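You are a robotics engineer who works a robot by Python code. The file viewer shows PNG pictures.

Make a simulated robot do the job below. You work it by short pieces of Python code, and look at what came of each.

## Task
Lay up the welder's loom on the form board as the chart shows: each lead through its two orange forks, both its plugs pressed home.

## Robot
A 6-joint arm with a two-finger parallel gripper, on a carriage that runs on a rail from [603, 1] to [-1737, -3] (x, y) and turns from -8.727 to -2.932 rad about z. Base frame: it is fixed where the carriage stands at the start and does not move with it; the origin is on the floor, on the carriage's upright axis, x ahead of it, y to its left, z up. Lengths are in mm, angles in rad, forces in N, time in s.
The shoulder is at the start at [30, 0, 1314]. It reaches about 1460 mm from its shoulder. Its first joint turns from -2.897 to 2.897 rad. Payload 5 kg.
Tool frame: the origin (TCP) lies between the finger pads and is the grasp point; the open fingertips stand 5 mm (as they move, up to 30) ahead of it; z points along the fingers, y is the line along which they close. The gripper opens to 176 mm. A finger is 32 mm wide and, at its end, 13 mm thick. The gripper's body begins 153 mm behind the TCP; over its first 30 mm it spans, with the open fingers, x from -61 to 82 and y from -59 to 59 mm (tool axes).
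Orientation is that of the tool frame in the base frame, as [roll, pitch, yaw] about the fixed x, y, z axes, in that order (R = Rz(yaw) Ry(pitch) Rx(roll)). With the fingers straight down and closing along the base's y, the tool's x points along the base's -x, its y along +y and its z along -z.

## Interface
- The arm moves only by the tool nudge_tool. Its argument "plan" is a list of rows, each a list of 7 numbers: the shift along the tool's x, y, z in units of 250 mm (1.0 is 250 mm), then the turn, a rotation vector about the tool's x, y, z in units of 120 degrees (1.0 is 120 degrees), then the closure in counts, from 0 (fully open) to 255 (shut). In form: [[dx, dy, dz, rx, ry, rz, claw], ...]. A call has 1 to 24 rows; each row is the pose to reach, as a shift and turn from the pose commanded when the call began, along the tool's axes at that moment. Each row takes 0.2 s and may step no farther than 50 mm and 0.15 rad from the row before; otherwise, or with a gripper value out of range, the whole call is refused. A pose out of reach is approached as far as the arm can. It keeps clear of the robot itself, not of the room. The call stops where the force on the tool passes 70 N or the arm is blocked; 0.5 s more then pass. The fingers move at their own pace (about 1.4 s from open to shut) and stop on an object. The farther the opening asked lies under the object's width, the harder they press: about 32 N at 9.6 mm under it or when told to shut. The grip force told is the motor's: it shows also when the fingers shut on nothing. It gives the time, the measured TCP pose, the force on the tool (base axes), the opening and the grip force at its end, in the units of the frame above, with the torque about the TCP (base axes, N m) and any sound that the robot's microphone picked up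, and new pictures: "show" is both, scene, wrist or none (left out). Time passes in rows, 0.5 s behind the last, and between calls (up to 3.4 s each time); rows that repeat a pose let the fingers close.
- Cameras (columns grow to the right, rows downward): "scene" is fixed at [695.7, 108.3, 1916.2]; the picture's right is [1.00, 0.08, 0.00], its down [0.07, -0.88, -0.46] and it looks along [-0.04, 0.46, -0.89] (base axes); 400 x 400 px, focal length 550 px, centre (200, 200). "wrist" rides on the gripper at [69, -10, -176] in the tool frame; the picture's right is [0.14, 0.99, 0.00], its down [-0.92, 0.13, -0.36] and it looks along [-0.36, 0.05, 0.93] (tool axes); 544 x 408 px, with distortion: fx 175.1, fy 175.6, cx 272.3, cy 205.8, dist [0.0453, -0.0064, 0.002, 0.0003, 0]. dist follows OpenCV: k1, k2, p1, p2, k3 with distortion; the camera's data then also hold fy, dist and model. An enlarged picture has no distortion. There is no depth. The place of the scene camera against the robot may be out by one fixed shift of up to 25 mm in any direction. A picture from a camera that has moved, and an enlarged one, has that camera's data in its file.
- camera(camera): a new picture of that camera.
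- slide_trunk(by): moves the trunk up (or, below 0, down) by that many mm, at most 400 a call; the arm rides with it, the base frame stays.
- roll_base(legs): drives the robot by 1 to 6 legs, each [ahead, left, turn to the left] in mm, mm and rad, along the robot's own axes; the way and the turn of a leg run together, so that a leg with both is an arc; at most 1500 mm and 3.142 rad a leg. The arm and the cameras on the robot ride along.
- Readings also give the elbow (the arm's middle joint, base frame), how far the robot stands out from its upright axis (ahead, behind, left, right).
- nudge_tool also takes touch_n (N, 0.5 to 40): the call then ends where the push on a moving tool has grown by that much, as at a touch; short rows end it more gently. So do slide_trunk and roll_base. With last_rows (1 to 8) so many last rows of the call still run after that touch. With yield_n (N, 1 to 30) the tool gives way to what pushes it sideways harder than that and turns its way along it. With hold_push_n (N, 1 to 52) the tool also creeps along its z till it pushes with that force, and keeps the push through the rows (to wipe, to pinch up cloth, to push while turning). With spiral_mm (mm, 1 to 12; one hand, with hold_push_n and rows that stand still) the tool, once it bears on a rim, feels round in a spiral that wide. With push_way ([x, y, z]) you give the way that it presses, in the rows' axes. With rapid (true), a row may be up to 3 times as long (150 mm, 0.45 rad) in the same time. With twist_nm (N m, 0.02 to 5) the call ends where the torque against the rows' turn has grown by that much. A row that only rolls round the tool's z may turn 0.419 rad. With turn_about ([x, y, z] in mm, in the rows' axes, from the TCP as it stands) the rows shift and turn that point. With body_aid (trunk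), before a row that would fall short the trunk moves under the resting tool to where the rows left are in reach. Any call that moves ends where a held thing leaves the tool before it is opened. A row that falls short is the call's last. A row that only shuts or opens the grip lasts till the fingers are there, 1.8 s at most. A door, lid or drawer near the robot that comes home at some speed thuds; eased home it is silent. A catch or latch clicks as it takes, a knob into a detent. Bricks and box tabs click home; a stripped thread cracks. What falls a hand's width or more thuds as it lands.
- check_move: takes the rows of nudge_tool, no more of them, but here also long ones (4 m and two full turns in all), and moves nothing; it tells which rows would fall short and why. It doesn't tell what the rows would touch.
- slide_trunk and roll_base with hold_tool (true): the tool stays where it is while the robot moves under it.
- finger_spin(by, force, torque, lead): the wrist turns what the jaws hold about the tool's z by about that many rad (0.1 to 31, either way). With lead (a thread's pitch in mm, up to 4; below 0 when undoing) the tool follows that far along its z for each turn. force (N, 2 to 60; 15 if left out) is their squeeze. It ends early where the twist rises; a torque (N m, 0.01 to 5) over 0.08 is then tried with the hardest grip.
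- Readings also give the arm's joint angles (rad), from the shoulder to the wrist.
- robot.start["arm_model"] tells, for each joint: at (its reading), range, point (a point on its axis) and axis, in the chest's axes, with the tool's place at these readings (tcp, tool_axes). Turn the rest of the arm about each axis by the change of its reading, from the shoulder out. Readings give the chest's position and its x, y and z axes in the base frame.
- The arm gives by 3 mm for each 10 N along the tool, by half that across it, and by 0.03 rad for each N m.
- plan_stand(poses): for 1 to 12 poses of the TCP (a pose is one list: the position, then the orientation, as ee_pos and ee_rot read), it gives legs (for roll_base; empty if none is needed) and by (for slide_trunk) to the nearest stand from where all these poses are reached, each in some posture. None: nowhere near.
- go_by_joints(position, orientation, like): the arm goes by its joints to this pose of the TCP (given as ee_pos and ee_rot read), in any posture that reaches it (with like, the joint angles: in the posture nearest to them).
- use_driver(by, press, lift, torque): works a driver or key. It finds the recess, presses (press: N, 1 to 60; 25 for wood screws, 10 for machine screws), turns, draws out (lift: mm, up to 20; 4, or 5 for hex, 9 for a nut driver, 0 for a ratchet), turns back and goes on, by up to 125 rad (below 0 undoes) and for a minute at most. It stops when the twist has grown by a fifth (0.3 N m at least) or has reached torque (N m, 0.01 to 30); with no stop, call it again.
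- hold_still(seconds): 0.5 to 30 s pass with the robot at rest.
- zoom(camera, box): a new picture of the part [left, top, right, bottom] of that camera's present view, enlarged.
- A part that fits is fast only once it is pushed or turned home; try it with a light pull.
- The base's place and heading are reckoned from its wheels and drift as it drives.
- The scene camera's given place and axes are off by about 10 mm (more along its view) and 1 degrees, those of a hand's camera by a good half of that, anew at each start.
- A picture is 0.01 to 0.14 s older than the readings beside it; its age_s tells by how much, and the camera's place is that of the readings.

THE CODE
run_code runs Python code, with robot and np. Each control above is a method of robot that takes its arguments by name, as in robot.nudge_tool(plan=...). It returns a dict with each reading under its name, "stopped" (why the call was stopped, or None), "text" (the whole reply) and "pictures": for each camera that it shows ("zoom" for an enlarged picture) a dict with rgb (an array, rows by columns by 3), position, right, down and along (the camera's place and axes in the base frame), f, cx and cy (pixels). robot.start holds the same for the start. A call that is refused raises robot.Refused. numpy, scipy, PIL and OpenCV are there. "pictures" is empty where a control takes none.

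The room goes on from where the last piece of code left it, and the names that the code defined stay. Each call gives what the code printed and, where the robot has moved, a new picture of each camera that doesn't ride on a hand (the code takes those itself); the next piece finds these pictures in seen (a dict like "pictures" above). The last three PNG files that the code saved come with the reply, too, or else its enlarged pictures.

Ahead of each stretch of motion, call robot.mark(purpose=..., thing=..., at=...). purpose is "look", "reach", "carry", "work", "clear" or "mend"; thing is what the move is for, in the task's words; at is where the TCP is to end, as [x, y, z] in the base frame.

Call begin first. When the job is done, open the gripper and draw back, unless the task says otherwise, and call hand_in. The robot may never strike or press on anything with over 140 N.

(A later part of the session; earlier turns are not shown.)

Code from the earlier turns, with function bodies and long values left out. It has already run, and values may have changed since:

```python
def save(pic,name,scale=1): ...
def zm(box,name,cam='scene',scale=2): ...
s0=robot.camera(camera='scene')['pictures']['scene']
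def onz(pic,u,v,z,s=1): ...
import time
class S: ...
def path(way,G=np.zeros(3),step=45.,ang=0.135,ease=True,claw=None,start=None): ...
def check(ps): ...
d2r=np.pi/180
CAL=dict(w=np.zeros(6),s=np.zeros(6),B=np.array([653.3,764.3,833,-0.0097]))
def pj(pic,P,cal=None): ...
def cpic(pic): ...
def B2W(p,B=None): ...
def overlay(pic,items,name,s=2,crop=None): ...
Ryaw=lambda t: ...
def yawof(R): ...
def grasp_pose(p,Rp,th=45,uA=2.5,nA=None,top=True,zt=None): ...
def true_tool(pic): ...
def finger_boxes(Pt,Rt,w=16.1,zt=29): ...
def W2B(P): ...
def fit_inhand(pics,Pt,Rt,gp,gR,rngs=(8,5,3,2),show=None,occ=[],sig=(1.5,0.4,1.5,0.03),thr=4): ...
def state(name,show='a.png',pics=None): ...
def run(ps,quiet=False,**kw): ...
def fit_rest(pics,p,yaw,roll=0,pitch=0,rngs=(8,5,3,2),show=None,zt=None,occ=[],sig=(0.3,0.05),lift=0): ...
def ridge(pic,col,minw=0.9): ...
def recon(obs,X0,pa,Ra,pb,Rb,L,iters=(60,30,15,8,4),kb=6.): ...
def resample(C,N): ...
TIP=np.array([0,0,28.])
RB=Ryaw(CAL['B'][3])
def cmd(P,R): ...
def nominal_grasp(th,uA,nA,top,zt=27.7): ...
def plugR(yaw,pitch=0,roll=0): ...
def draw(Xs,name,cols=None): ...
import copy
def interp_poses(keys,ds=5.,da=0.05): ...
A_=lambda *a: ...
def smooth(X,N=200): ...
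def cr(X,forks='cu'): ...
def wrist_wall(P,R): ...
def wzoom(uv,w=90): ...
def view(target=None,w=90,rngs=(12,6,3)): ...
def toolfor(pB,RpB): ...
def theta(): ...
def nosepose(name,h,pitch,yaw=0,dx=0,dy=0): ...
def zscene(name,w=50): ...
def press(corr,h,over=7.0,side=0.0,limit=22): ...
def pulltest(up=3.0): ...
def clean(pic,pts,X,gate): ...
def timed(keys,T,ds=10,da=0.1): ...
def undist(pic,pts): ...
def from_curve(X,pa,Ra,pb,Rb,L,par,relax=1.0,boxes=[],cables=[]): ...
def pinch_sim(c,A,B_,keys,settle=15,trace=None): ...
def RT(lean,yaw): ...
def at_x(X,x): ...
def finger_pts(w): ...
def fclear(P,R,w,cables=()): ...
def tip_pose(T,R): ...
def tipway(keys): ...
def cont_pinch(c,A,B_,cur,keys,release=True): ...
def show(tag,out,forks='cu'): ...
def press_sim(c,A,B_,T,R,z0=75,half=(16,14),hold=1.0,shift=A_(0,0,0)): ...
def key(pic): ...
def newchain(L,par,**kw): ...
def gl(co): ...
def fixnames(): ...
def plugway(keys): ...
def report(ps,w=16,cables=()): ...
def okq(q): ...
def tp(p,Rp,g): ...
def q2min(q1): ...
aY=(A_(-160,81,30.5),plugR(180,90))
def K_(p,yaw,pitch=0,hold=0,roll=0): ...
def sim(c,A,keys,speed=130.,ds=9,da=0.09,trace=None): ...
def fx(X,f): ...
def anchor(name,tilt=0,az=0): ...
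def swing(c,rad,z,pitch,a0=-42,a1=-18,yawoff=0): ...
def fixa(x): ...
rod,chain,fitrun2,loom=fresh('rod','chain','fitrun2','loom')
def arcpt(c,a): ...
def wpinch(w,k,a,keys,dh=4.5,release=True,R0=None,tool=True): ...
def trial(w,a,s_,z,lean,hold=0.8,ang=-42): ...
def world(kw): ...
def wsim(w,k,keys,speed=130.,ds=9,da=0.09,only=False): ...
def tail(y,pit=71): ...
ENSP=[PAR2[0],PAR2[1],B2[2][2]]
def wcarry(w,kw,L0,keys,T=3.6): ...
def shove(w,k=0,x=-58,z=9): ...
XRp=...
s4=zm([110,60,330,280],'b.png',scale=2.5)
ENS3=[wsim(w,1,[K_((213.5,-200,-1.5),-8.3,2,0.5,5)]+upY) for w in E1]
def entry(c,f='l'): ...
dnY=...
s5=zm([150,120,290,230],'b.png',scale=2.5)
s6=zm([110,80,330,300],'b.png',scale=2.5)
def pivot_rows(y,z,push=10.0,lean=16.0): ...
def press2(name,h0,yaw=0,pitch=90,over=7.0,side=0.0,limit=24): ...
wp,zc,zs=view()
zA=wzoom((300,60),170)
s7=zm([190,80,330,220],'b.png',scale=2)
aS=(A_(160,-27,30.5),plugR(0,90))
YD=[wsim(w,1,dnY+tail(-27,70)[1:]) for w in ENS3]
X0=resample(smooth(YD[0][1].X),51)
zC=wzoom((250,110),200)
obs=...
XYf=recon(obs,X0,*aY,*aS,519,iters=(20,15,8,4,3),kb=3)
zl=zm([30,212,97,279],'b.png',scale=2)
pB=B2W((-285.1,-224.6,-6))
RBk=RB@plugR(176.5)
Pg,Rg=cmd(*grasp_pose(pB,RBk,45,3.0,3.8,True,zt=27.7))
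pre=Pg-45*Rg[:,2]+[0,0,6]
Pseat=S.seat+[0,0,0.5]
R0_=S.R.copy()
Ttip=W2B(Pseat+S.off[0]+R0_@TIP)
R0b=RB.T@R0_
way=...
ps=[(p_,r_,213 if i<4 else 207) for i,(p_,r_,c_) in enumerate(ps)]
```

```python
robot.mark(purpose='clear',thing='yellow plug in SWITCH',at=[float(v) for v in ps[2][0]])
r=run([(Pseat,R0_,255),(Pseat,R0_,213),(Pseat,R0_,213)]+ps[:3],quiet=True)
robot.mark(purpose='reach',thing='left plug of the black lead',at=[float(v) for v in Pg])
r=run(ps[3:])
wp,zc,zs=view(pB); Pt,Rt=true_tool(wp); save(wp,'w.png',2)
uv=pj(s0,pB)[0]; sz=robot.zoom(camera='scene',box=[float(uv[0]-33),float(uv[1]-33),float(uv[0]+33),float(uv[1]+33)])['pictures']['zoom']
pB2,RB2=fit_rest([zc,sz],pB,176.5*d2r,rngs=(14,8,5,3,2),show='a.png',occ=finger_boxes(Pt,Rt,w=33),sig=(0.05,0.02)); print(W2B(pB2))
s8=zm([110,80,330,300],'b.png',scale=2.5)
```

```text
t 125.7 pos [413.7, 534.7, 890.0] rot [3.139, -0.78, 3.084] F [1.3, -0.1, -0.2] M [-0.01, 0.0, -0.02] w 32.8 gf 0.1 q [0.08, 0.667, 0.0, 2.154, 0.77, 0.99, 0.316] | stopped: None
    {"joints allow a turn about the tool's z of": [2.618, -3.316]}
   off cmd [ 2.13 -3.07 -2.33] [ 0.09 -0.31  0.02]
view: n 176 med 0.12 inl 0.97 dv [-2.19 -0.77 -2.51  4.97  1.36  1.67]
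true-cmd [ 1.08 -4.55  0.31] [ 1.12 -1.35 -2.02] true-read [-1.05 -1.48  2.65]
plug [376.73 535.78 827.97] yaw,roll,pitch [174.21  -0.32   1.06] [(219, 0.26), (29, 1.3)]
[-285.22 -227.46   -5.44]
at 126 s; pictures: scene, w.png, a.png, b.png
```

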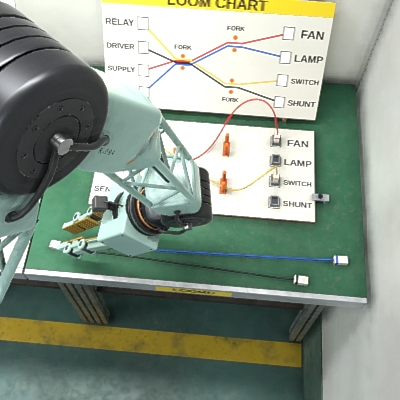

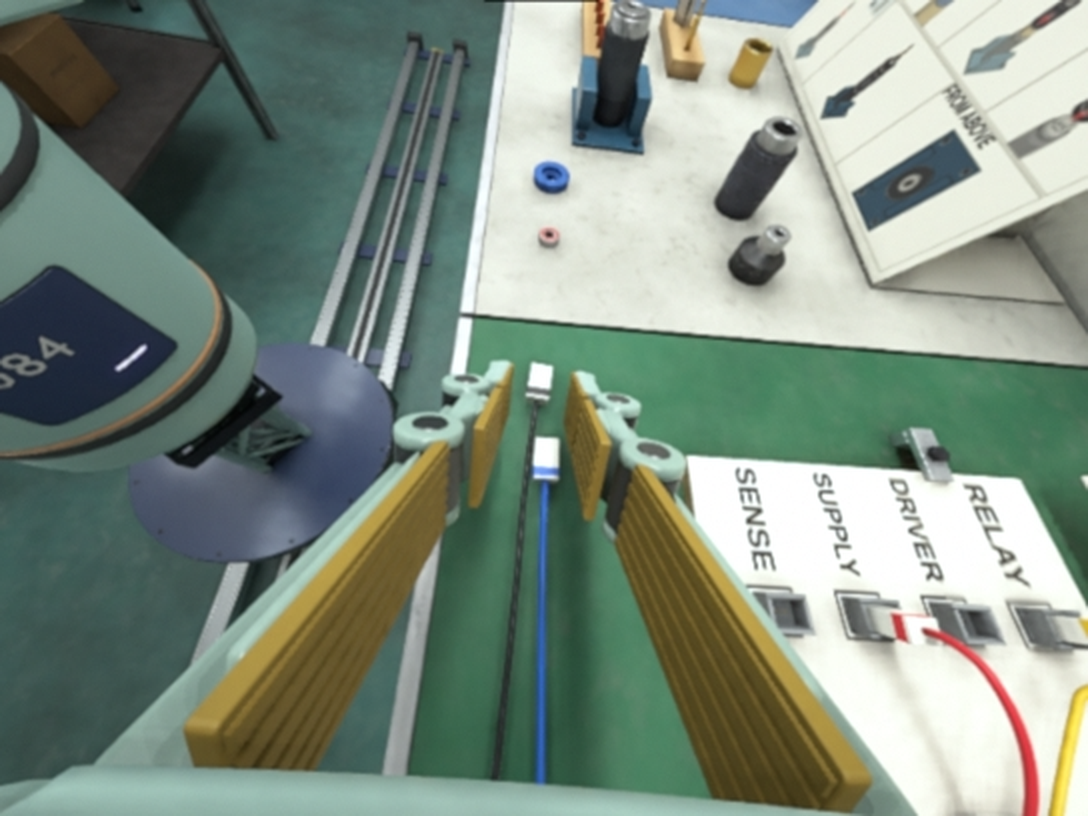

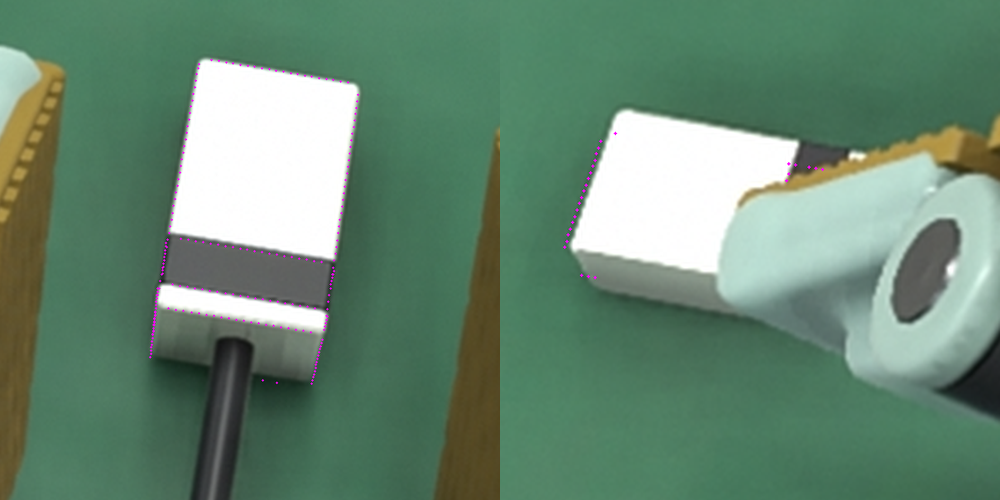

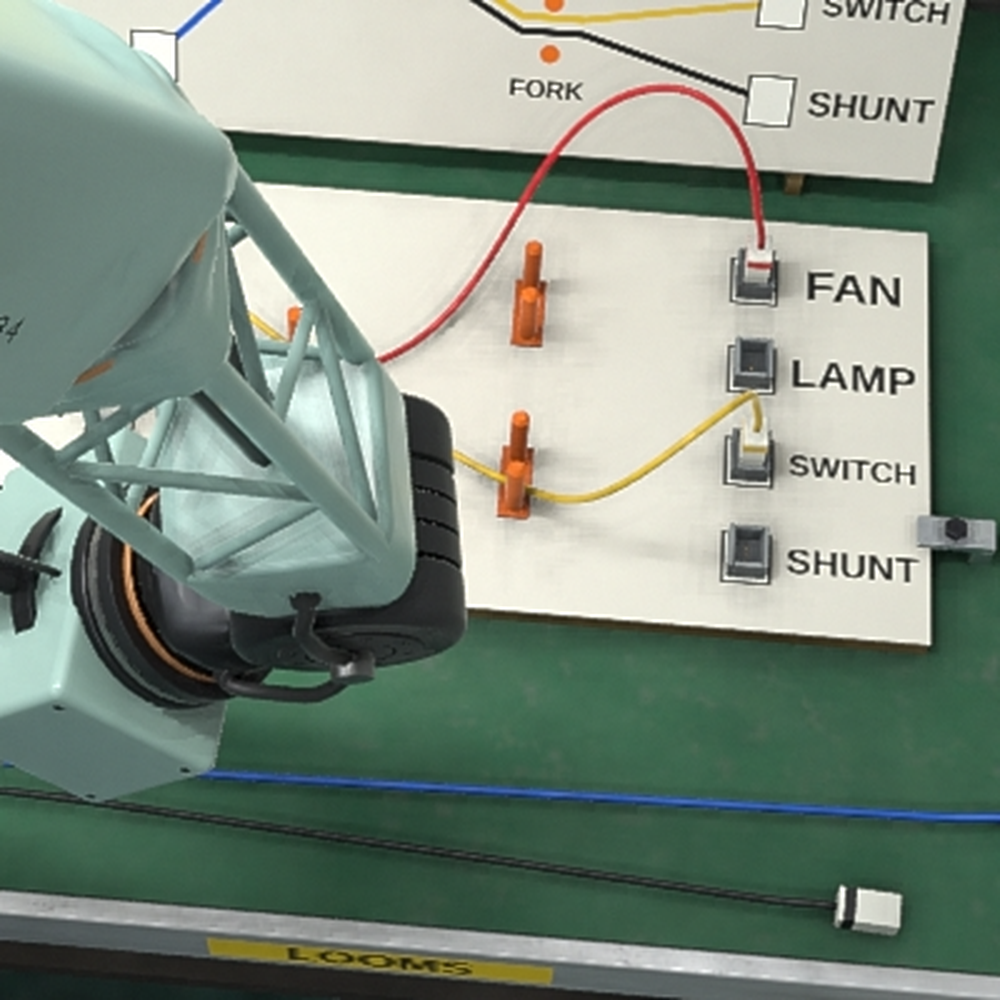

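```python
pB2[2]=CAL['B'][2]-6; RB2=Ryaw(174.6*d2r)
S.off=(A_(0.6,-4.0,0.5),np.eye(3))
Pg,Rg=cmd(*grasp_pose(pB2,RB2,45,3.0,3.8,True,zt=27.7))
ps=path([(Pg-9*Rg[:,2]+[0,0,2],Rg),(Pg,Rg)],step=16,claw=213); assert check(ps).startswith('every')
r=run(ps+[(Pg,Rg,255)]*2)
wp,zc,zs=view(); Pt,Rt=true_tool(wp)
S.gp,S.gR=nominal_grasp(45,3,3.8,True)
a_,g_=fit_inhand([zc],Pt,Rt,S.gp,S.gR,rngs=(14,8,5,3,2),show='a.png',sig=(1.5,0.4,1.0,0.01)); print('A in plug',g_.T@([-16,0,27.7]-a_)+[0,0,6],'plug',W2B(Pt+Rt@a_))
```

```text
t 127.9 pos [382.9, 538.7, 854.1] rot [-3.139, -0.787, 3.049] F [-0.5, -0.4, 0.2] M [-0.04, -0.02, -0.01] w 16.0 gf 31.4 q [0.047, 0.714, 0.0, 2.206, 0.874, 0.916, 0.243] | stopped: None
    {'mean force': [-0.07, -0.21, -0.41], "joints allow a turn about the tool's z of": [2.793, -3.142]}
   off cmd [ 2.32 -0.66 -0.71] [-0.1  0.1  0.2]
view: n 76 med 0.1 inl 0.97 dv [ 0.5  -0.19 -0.24  2.23  1.12  1.48]
true-cmd [ 1.85 -0.3  -0.06] [0.16 4.72 0.1 ] true-read [-0.47  0.36  0.65]
in hand: change [1.04 0.11 1.31] -0.65 deg [(82, np.float64(0.31))]
A in plug [2.17 0.11 3.21] plug [-285.73 -223.49   -6.72]
at 128 s; pictures: scene, a.png
```

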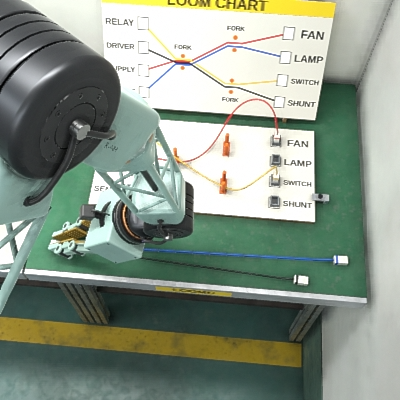

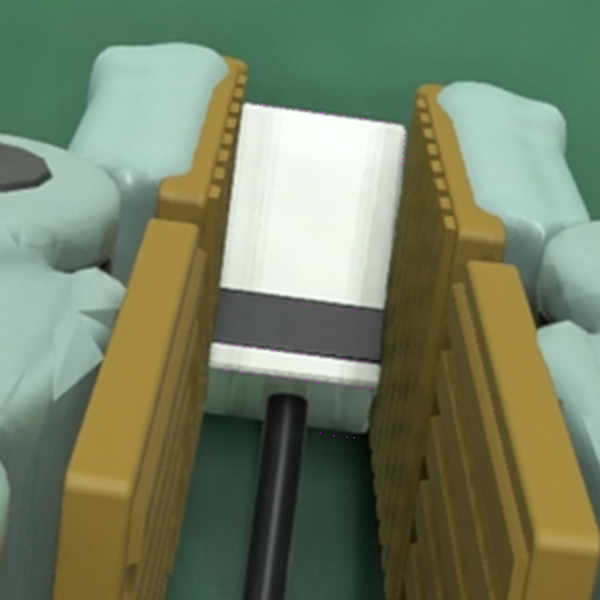

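```python
S.gp,S.gR=a_.copy(),g_.copy(); S.gp[1]=0; S.off=(A_(1.5,-0.8,1.0),np.eye(3))
BK=[(A_(-285,-224,-6),plugR(174.8)),(A_(-281,-224,34),plugR(175.5,5)),(A_(-245,-165,95),plugR(178,42)),(A_(-198,-55,108),plugR(180,80)),(A_(-164,19,76),plugR(180,89)),(A_(-160,27,47.5),plugR(180,90))]
ps=path(plugway(BK[1:]),G=S.gp,step=36,ang=0.125)
report(ps,16,[XRp,XYf])
```

```text
[-298. -223.   22.] 255 {'chart': 337, 'wall': 334, 'posts': 189, 'board': 83, 'table': 23} {'cab0': 169.5, 'cab1': 207.7} [0.03 2.21 0.85 0.91 0.29]
[-293. -222.   49.] 255 {'chart': 340, 'wall': 356, 'posts': 210, 'board': 97, 'table': 51} {'cab0': 188.5, 'cab1': 229.3} [-0.    2.22  0.78  0.87  0.4 ]
[-288. -216.   64.] 255 {'chart': 337, 'wall': 388, 'posts': 228, 'board': 99, 'table': 68} {'cab0': 187.4, 'cab1': 251.2} [-0.06  2.22  0.7   0.79  0.52]
[-282. -205.   75.] 255 {'chart': 331, 'wall': 423, 'posts': 241, 'board': 98, 'table': 81} {'cab0': 182.5, 'cab1': 250.0} [-0.12  2.21  0.59  0.72  0.68]
[-274. -191.   84.] 255 {'chart': 321, 'wall': 461, 'posts': 234, 'board': 97, 'table': 92} {'cab0': 175.1, 'cab1': 241.2} [-0.19  2.19  0.44  0.66  0.86]
[-267. -176.   90.] 255 {'chart': 308, 'wall': 487, 'posts': 227, 'board': 96, 'table': 99} {'cab0': 166.6, 'cab1': 230.5} [-0.25  2.17  0.26  0.62  1.07]
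[-259. -161.   93.] 255 {'chart': 295, 'wall': 508, 'posts': 218, 'board': 96, 'table': 104} {'cab0': 152.6, 'cab1': 219.4} [-0.32  2.15  0.06  0.59  1.3 ]
[-250. -144.   95.] 255 {'chart': 279, 'wall': 527, 'posts': 204, 'board': 96, 'table': 105} {'cab0': 137.4, 'cab1': 203.4} [-0.39  2.13 -0.16  0.58  1.54]
[-242. -125.   96.] 255 {'chart': 261, 'wall': 545, 'posts': 188, 'board': 93, 'table': 105} {'cab0': 121.2, 'cab1': 185.0} [-0.45  2.11 -0.38  0.6   1.78]
[-232. -104.   97.] 255 {'chart': 241, 'wall': 563, 'posts': 173, 'board': 91, 'table': 103} {'cab0': 104.8, 'cab1': 164.9} [-0.51  2.08 -0.58  0.65  1.99]
[-221.  -81.   97.] 255 {'chart': 219, 'wall': 565, 'posts': 158, 'board': 90, 'table': 102} {'cab0': 89.5, 'cab1': 143.5} [-0.56  2.04 -0.75  0.72  2.16]
[-210.  -57.   96.] 255 {'chart': 195, 'wall': 555, 'posts': 143, 'board': 87, 'table': 99} {'cab0': 76.6, 'cab1': 121.3} [-0.6   2.   -0.88  0.8   2.29]
[-195.  -25.   90.] 255 {'chart': 164, 'wall': 540, 'posts': 123, 'board': 80, 'table': 92} {'cab0': 61.9, 'cab1': 91.0} [-0.6   1.94 -0.94  0.86  2.33]
[-180.    4.   76.] 255 {'chart': 130, 'wall': 526, 'posts': 105, 'board': 65, 'table': 77} {'cab0': 43.5, 'cab1': 58.8} [-0.6   1.87 -0.99  0.9   2.37]
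[-170.   24.   50.] 255 {'chart': 101, 'wall': 517, 'posts': 87, 'board': 39, 'table': 51} {'cab0': 31.1, 'cab1': 27.5} [-0.61  1.84 -1.05  0.92  2.43]
[-168.   27.   34.] 255 {'chart': 91, 'wall': 515, 'posts': 83, 'board': 23, 'table': 35} {'cab0': 29.6, 'cab1': 20.4} [-0.61  1.83 -1.07  0.92  2.45]
every row is in reach
at 128 s; pictures: scene
```

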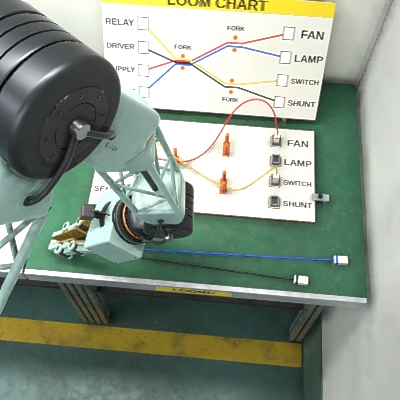

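```python
robot.mark(purpose='carry',thing='left plug of the black lead to the DRIVER socket',at=[float(v) for v in ps[-1][0]])
r=run(ps)
wp,zc,zs=view(); Pt,Rt=true_tool(wp); sz=zscene('DRIVER',66)
a_,g_=state('DRIVER'); save(wp,'w.png',2); sK=zm([110,80,350,320],'b.png',scale=2.5)
```

```text
t 131.8 pos [474.4, 790.5, 884.7] rot [3.138, 0.77, -3.141] F [0.9, -0.7, -0.2] M [-0.03, 0.03, -0.01] w 16.0 gf 31.0 q [-0.604, 0.778, 0.0, 1.834, -1.075, 0.913, 2.454] | stopped: None
    {"joints allow a turn about the tool's z of": [0.524, -5.411]}
   off cmd [ 2.32 -0.67 -1.66] [0.15 0.23 0.1 ]
view: n 490 med 0.26 inl 0.84 dv [ 1.03  0.97 -0.52  0.79 -3.17 -0.93]
true-cmd [ 2.21  0.22 -0.18] [ 2.27  2.47 -1.58] true-read [-0.11  0.88  1.48]
in hand: change [ 0.52 -0.12  0.07] 1.45 deg [(82, np.float64(0.45)), (201, np.float64(0.22))]
nose rel socket rim [-0.41  0.93  5.35] dir [-1.59  0.13]
at 132 s; pictures: scene, a.png, w.png, b.png
```

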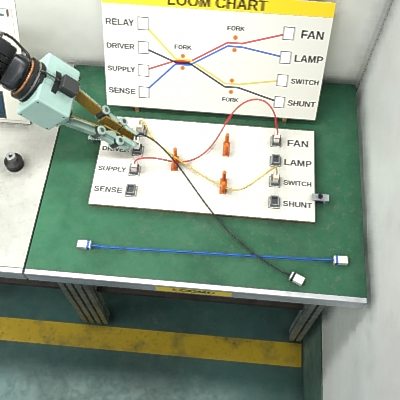

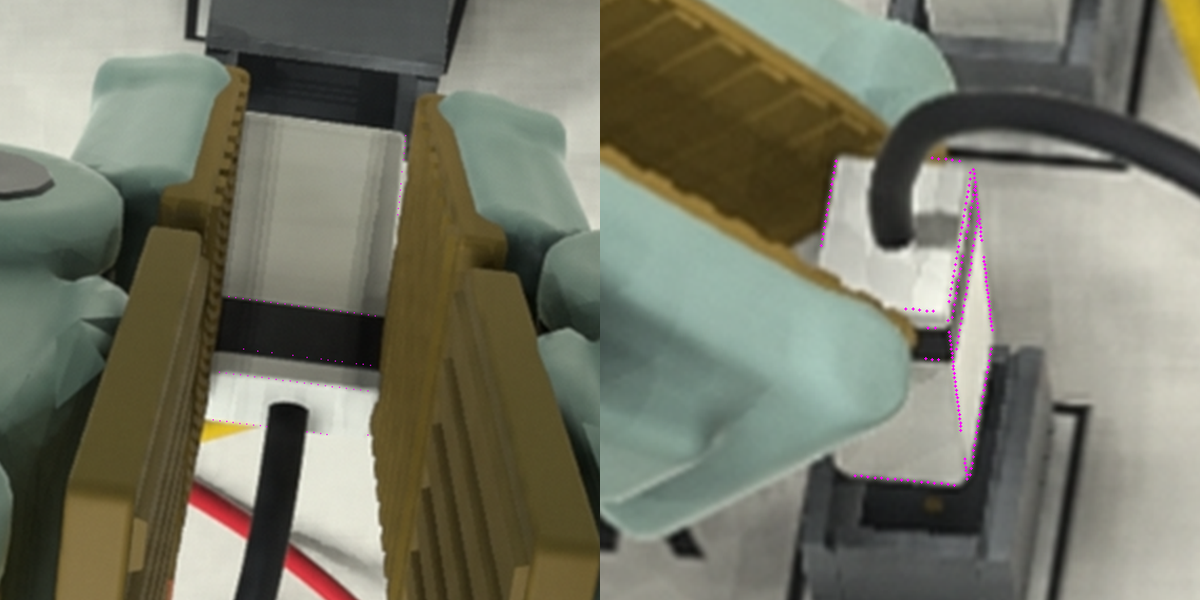

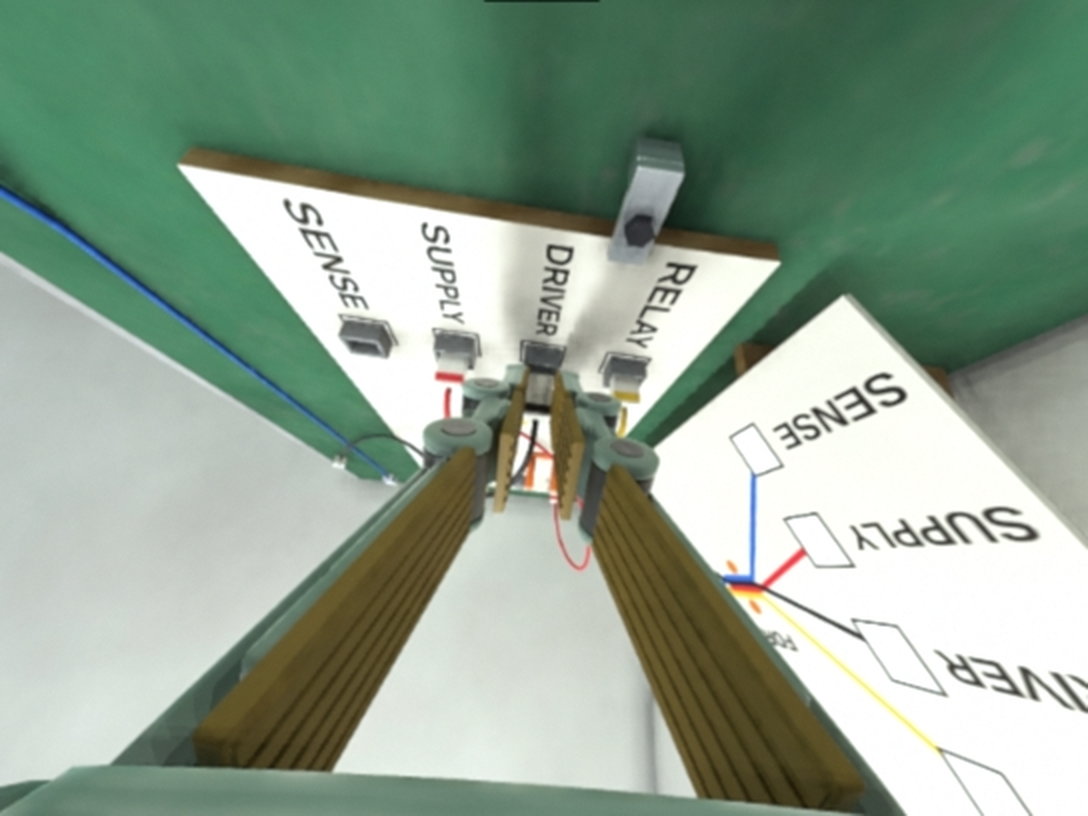

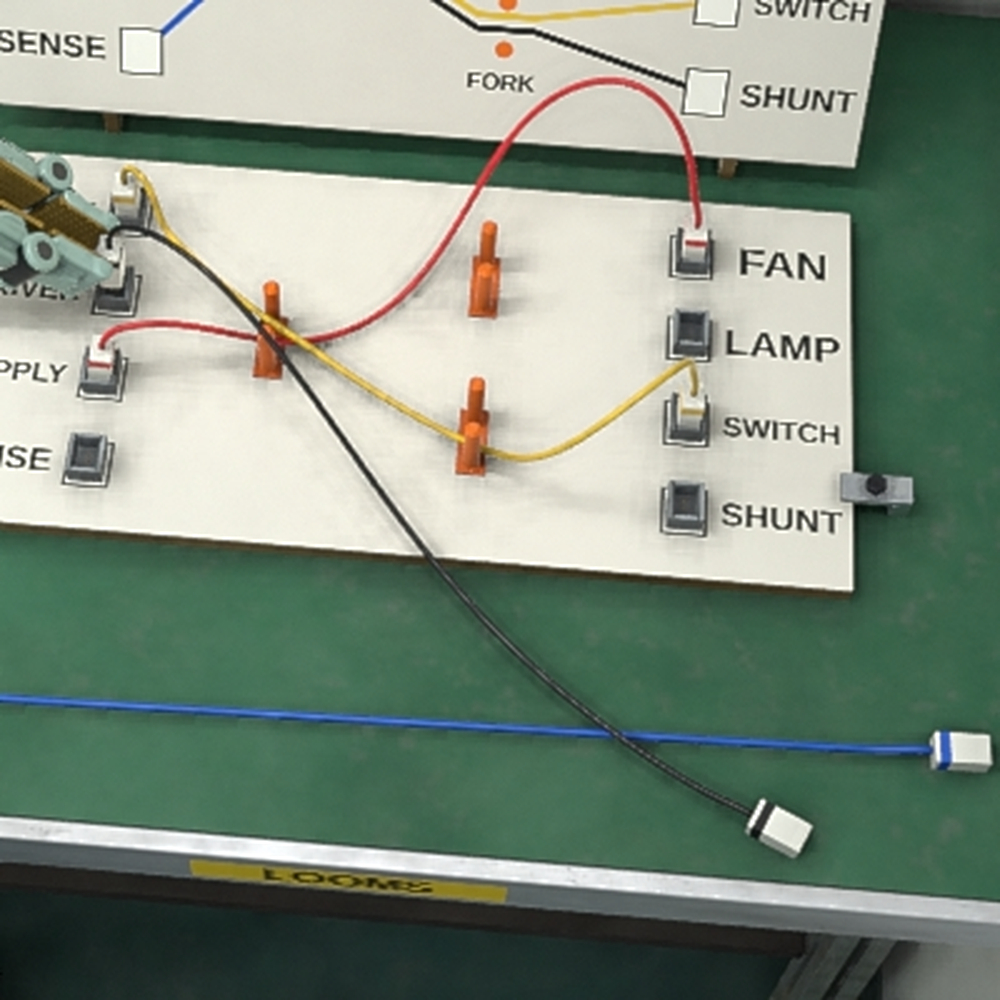

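```python
S.gp,S.gR=a_,g_; S.off=(Pt-S.P,Rt@S.R.T)
r=press2('DRIVER',4.6,yaw=180,pitch=89.5,side=0.25,over=7.0)
heard=r.get('heard'); 
if heard and 'snap' in heard:
    robot.mark(purpose='work',thing='light pull on the black plug in DRIVER',at=[float(v) for v in S.seat]); r=pulltest(4.0)
wp,zc,zs=view(); Pt,Rt=true_tool(wp); sz=zscene('DRIVER',66)
a_,g_=state('DRIVER'); sK=zm([110,80,350,320],'b.png',scale=2.5); zK1=wzoom((225,225),130); save(zK1,'w.png',2)
```

```text
t 134.5 pos [473.6, 789.1, 869.5] rot [3.141, 0.803, -3.136] F [-3.9, 2.0, 15.7] M [0.06, -0.24, 0.05] w 16.0 gf 31.6 q [-0.614, 0.808, 0.0, 1.84, -1.119, 0.927, 2.508] | stopped: None
    {"joints allow a turn about the tool's z of": [0.524, -5.411], 'heard': 'snap'}
   off cmd [ 0.01 -1.18  6.01] [ 0.16 -0.57  0.18]
t 135.6 pos [474.4, 789.6, 870.5] rot [3.138, 0.783, -3.135] F [1.3, 2.9, -7.5] M [0.09, 0.25, 0.08] w 16.0 gf 31.4 q [-0.609, 0.798, 0.0, 1.841, -1.105, 0.911, 2.489] | stopped: None
    {"joints allow a turn about the tool's z of": [0.524, -5.411]}
   off cmd [ 2.56 -0.68 -3.99] [0.27 0.58 0.36]
view: n 411 med 0.25 inl 0.81 dv [ 1.12  0.86  0.24 -0.78 -1.59  0.06]
true-cmd [ 2.07  0.29 -2.81] [3.91 7.91 2.23] true-read [-0.49  0.96  1.18]
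in hand: change [-0.04 -0.24  0.23] -0.1 deg [(76, np.float64(0.15)), (136, np.float64(0.45))]
nose rel socket rim [-0.09 -0.01 -8.91] dir [-0.72  0.09]
at 136 s; pictures: scene, a.png, b.png, w.png
```

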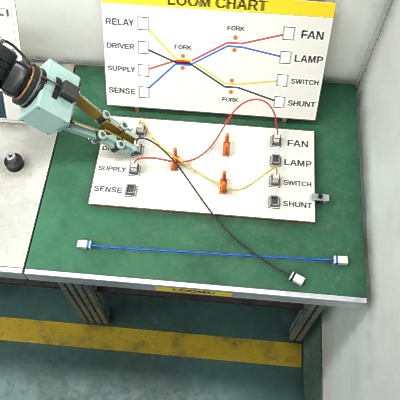

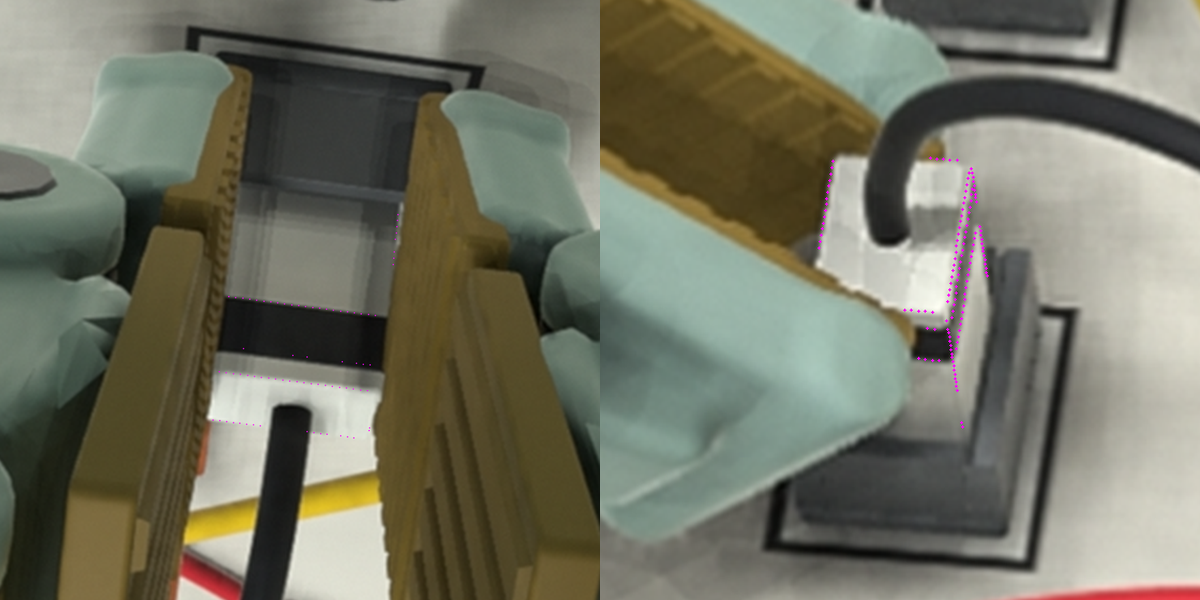

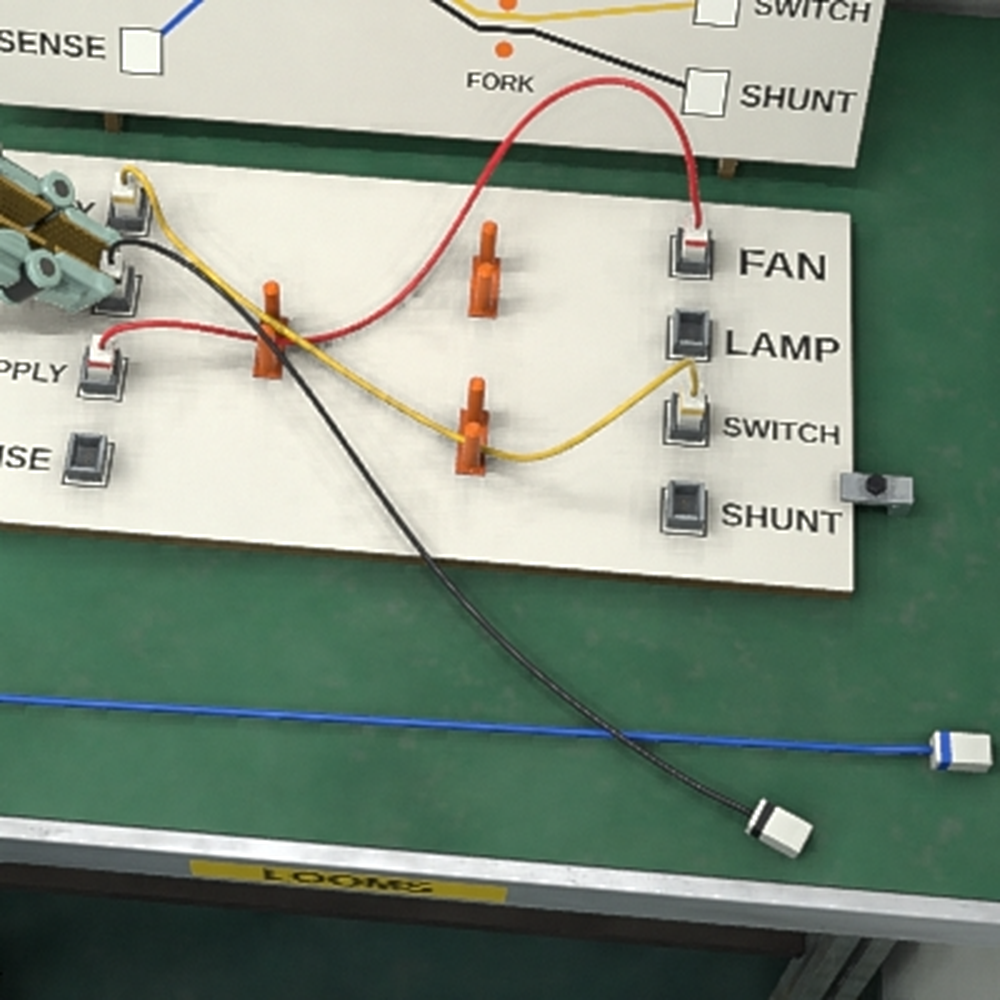

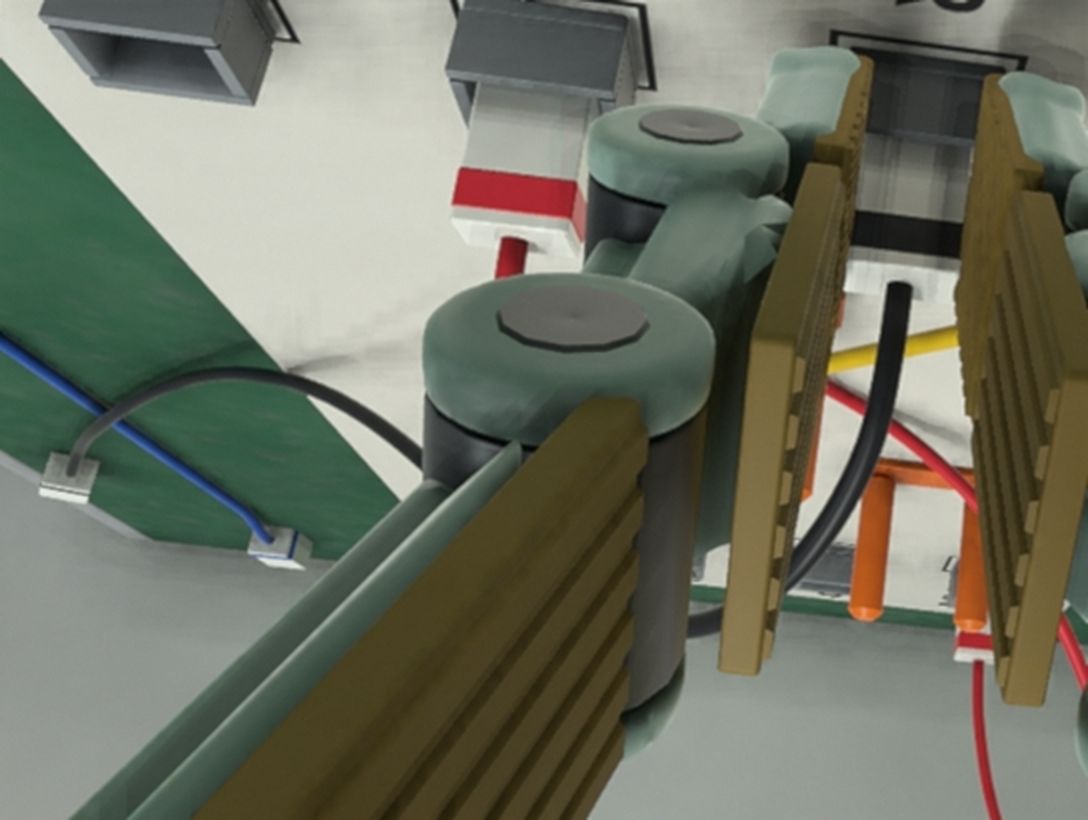

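```python
robot.mark(purpose='work',thing='press the black plug home in DRIVER',at=[float(v) for v in S.seat])
ps=[(S.seat+[0.25*max(0,d),0,-d],S.R,255) for d in (0,3,5.5,7.5,9)]
r=run(ps)
wp,zc,zs=view(); Pt,Rt=true_tool(wp); sz=zscene('DRIVER',66)
a_,g_=state('DRIVER')
```

```text
t 136.8 pos [472.8, 789.9, 868.9] rot [3.138, 0.807, -3.138] F [-4.1, 2.0, 19.9] M [-0.01, -0.4, 0.02] w 16.0 gf 31.6 q [-0.616, 0.812, 0.0, 1.838, -1.122, 0.929, 2.513] | stopped: None
    {"joints allow a turn about the tool's z of": [0.524, -5.411]}
   off cmd [-1.29 -0.38  7.41] [ 0.28 -0.8   0.19]
view: n 467 med 0.28 inl 0.82 dv [ 1.27  1.62  0.73 -2.1  -2.71 -0.65]
true-cmd [-0.94  0.31  8.33] [  5.4  -17.     1.32] true-read [0.35 0.69 0.93]
in hand: change [-0.05 -0.22  0.25] 0.0 deg [(75, np.float64(0.25)), (133, np.float64(0.52))]
nose rel socket rim [ -0.01   0.07 -10.08] dir [0.61 0.18]
at 137 s; pictures: scene, a.png
```

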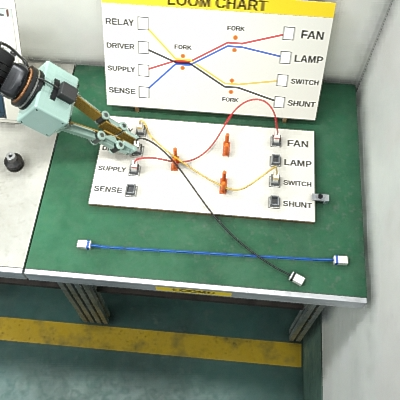

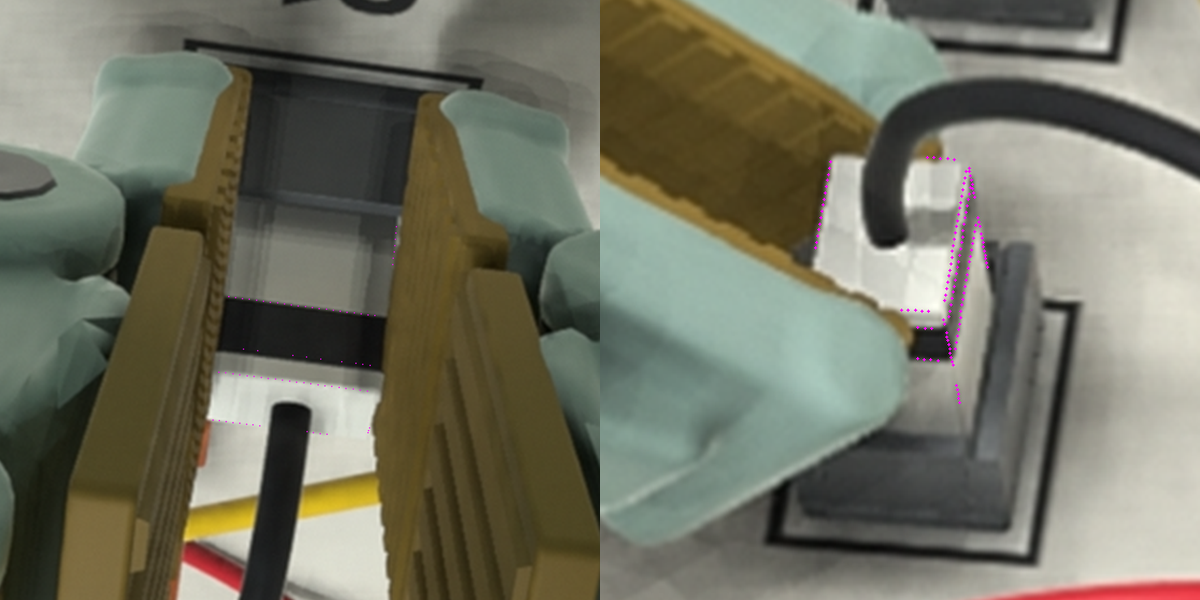

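```python
fixnames()
zr=zm([262,244,329,311],'b.png',scale=1); zW2=wzoom(pj(wp,B2W((205,-250,-6)))[0],40)
pK,RK=fit_rest([zr,zW2],B2W((193,-245,-6)),-24*d2r,rngs=(20,14,8,5,3,2),show='a.png',sig=(0.3,0.05)); bK=(W2B(pK),RB.T@RK); print(bK[0])
aK=(A_(-160,27,30.5),plugR(180,90))
def drag(w,c,dt,F0=600.,T0=5500.):
    for it in range(5):
        loom.step(w,dt if it==0 else 0.01,16)
        if not getattr(c,'loose',False): return
        p,R=c.B; f=-c.fend*[1,1,0]; r_=-14*R[:,0]; tq=-c.tend[2]+np.cross(r_,f)[2]; e=np.hypot(np.linalg.norm(f)/F0,tq/T0)
        if e<1: return
        v=np.r_[f[:2]/F0**2,tq/T0**2]; v/=np.hypot(np.linalg.norm(v[:2]),v[2]*9); m=min(2.5,0.6+(e-1)); ctr=p-r_+np.r_[v[:2],0]*m; R=Ryaw(v[2]*m)@R; c.B=(ctr-14*R[:,0],R)
def wcarry(w,kw,L0,keys,b0,T=3.6):
    w=copy.deepcopy(w); c=fitrun2.make(L0,**kw); c.A=keys[0]; c.B=b0
    for k in range(3): loom.step([c],1.)
    c.loose=True; w.append(c); ip=interp_poses(keys,8,0.08)
    for A in ip: c.A=A; drag(w,c,T/len(ip))
    for k in range(8): c.A=(keys[-1][0]-[0,0,2.125*(k+1)],keys[-1][1]); drag(w,c,0.8)
    return w
t0=time.time()
E3=[wcarry(w,kw,493,BK,(A_(206.8,-254.2,-6),plugR(-3))) for w,kw in zip(YD[::2],ENSP[::2])]
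for w in E3: print(w[2].B[0],np.degrees(yawof(w[2].B[1])),fx(w[2].X,'c'))
for w in E3:
    c=w[2]; c.loose=False; b_=c.B
    for q_ in interp_poses([b_,bK],3,0.05): c.B=q_; loom.step(w,0.2)
    c.loose=True; print(fx(c.X,'c'))
X0=resample(smooth(E3[0][2].X),51)
obs=[(sK,clean(sK,ridge(sK,'black',0.5),X0[2:-1],9)),(zK1,clean(zK1,ridge(zK1,'black',1.2),X0[1:-1],9))]
XK=recon(obs,X0,*aK,*bK,493,iters=(12,8,4,3),kb=4); print(cr(XK,'c'),time.time()-t0)
overlay(sK,[(pj(sK,B2W(resample(XK,150))),(255,0,255))],'b.png',3); overlay(zK1,[(pj(zK1,B2W(resample(XK,200))),(255,0,255))],'w.png',2)
for a in (70,80,86,95): print(a,arcpt(XK,a),arcpt(E3[0][2],a)[0])
```

```text
plug [861.27 516.79 828.63] yaw,roll,pitch [-25.12   0.56   2.35] [(281, 0.31), (297, 0.48)]
[ 199.3  -247.09   -4.78]
[ 203.28 -244.27   -6.  ] -35.54851541069655 c[[-29.5, 55.5]]
[ 203.27 -247.03   -6.  ] -28.400611639928425 c[[-29.1, 54.1]]
c[[-27.4, 56.0]]
c[[-26.8, 56.8]]
{'c': [(-25.8, 57.6)]} 18.724181652069092
70 (array([-117.32,    6.42,   72.65]), np.float64(-7.855109249230882), np.float64(-34.130745062500964)) [-122.35    6.13   69.3 ]
80 (array([-109.2 ,    0.63,   73.09]), np.float64(2.938490402781865), np.float64(-34.554291042011954)) [-113.78    0.99   69.17]
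86 (array([-104.35,   -2.79,   72.3 ]), np.float64(12.12049910242667), np.float64(-32.49927775214865)) [-108.69   -2.13   68.63]
95 (array([-97.14,  -7.06,  69.48]), np.float64(22.874542506218024), np.float64(-28.797498371738225)) [-101.14   -6.84   67.26]
at 137 s; pictures: a.png, b.png, w.png
```

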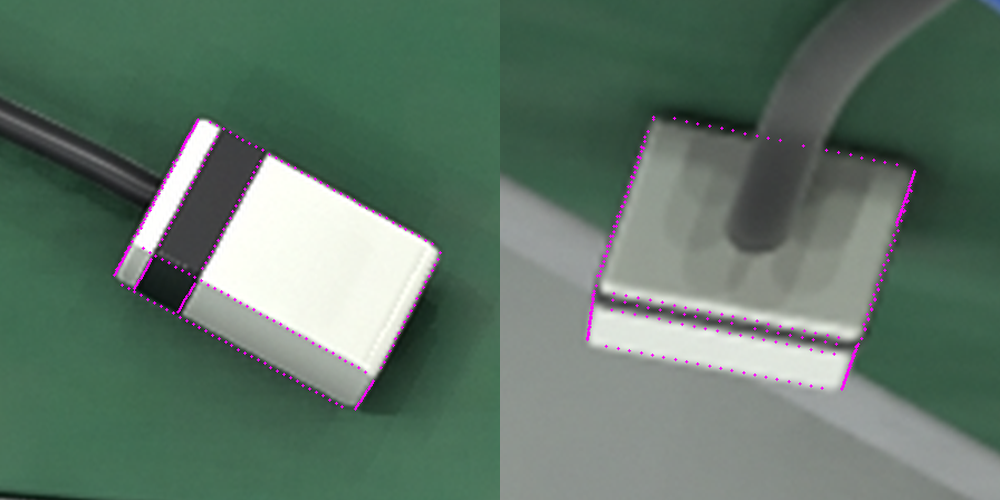

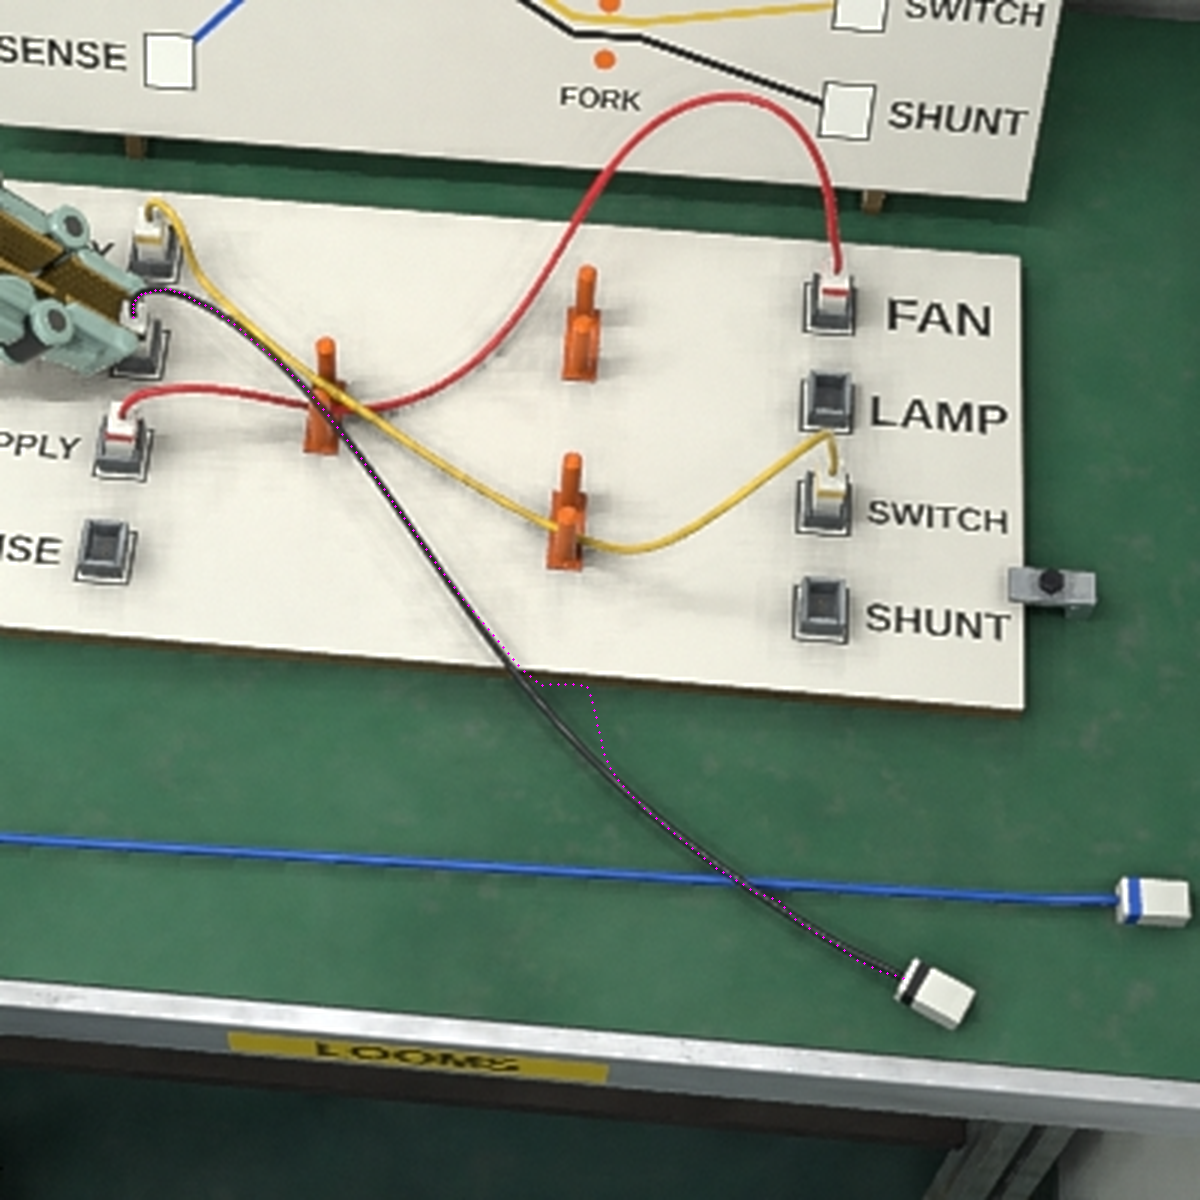

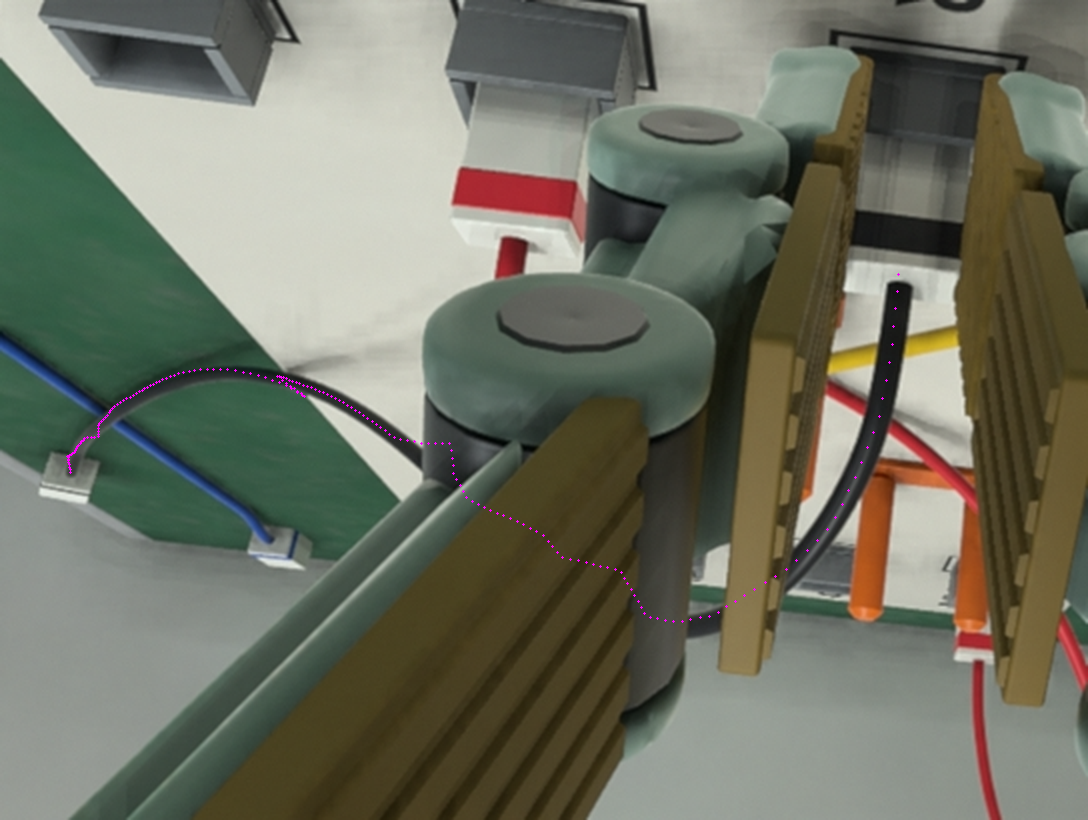

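```python
def wpinch(w,k,a,keys,dh=5.5,release=True,R0=None,tool=True):
    "pinch chain k at arc a; keys (fingertip,R,duration)"
    w=copy.deepcopy(w); c=w[k]; p,sl_,hd_=arcpt(c,a); R=RT(sl_,hd_) if R0 is None else R0; T=p+dh*R[:,2]; c.tr=[]
    sa=(np.arange(len(c.Pprev))+1)*c.l/c.sub; idx=[int(np.argmin(abs(sa-a-d))) for d in(-12,12)]; loc=(c.Pprev[idx]-T)@R; loc[:,1]=0; prev=(T,R); c.start=prev
    def put(t,r_,dt):
        c.pins=[(i,t+r_@l,np.eye(3)) for i,l in zip(idx,loc)]
        for o_ in w:
            if o_ is not c: o_.moving=[(t-r_[:,2]*30,r_,A_(16,15,30)),(t-r_[:,2]*46,r_,A_(20,27,9))] if tool else []
        drag(w,c,dt); c.tr.append(c.X.copy())
    put(T,R,0.4)
    for T1,R1,dur in keys:
        ip=interp_poses([prev,(T1,R1)],5,0.1); ip=ip if len(ip)>1 else ip*2
        for t,r_ in ip: put(t,r_,dur/len(ip))
        prev=(T1,R1)
    for o_ in w: o_.held=o_.X.copy()
    if release:
        for o_ in w: o_.pins=[]; o_.moving=[]
        for dt in [0.1]*6+[1]*2: drag(w,c,dt)
    return w
t0=time.time()
for tag,keys in [('A',[(A_(-111,13,68),RT(0,-8),0.7),(A_(-116,13,35),RT(0,-8),0.6),(A_(-119,14,3),RT(0,-10),0.6),(A_(-119,14,3),RT(0,-10),1.2)]),
                 ('B',[(A_(-111,13,68),RT(0,-2),0.7),(A_(-116,14,35),RT(0,-4),0.6),(A_(-121,15,3),RT(0,-12),0.6),(A_(-121,15,3),RT(0,-12),1.2)])]:
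    E4=[wpinch(w,2,88,keys) for w in E3]
    for w in E4: print(tag,entry(w[2],'c'),'held',[fx(c.held,'c') for c in w],'| after',[fx(c.X,'c') for c in w],w[2].B[0],np.degrees(yawof(w[2].B[1])).round())
print(time.time()-t0); draw([c.X for c in E4[0]]+[E4[0][2].held],'a.png',['red','gold','black','gray'])
```

```text
A (10, (1.2, 41.2)) held ['c[[-8.0, 14.8]]', 'c[[6.8, 18.4]]', 'c[[1.0, 12.2]]'] | after ['c[[-8.3, 18.9]]', 'c[[6.7, 18.9]]', 'c[[7.6, 25.5]]'] [ 191.32 -238.03   -4.78] -33.0
A (10, (0.9, 41.8)) held ['c[[-5.2, 11.4]]', 'c[[6.1, 17.1]]', 'c[[0.3, 12.3]]'] | after ['c[[-3.3, 21.4]]', 'c[[6.8, 24.4]]', 'c[[16.2, 43.7]]'] [ 189.69 -233.     -4.78] -43.0
B (11, (4.2, 41.3)) held ['c[[-7.6, 13.2]]', 'c[[6.7, 18.2]]', 'c[[0.5, 11.8]]'] | after ['c[[-8.3, 18.6]]', 'c[[6.7, 18.4]]', 'c[[8.8, 23.1]]'] [ 190.73 -235.73   -4.78] -37.0
B (11, (4.1, 41.8)) held ['c[[-4.9, 10.5]]', 'c[[6.1, 17.2]]', 'c[[-0.3, 12.2]]'] | after ['c[[-4.4, 20.8]]', 'c[[6.8, 23.6]]', 'c[[7.6, 28.0]]'] [ 187.16 -234.11   -4.78] -35.0
20.018760919570923
at 137 s; pictures: a.png
```

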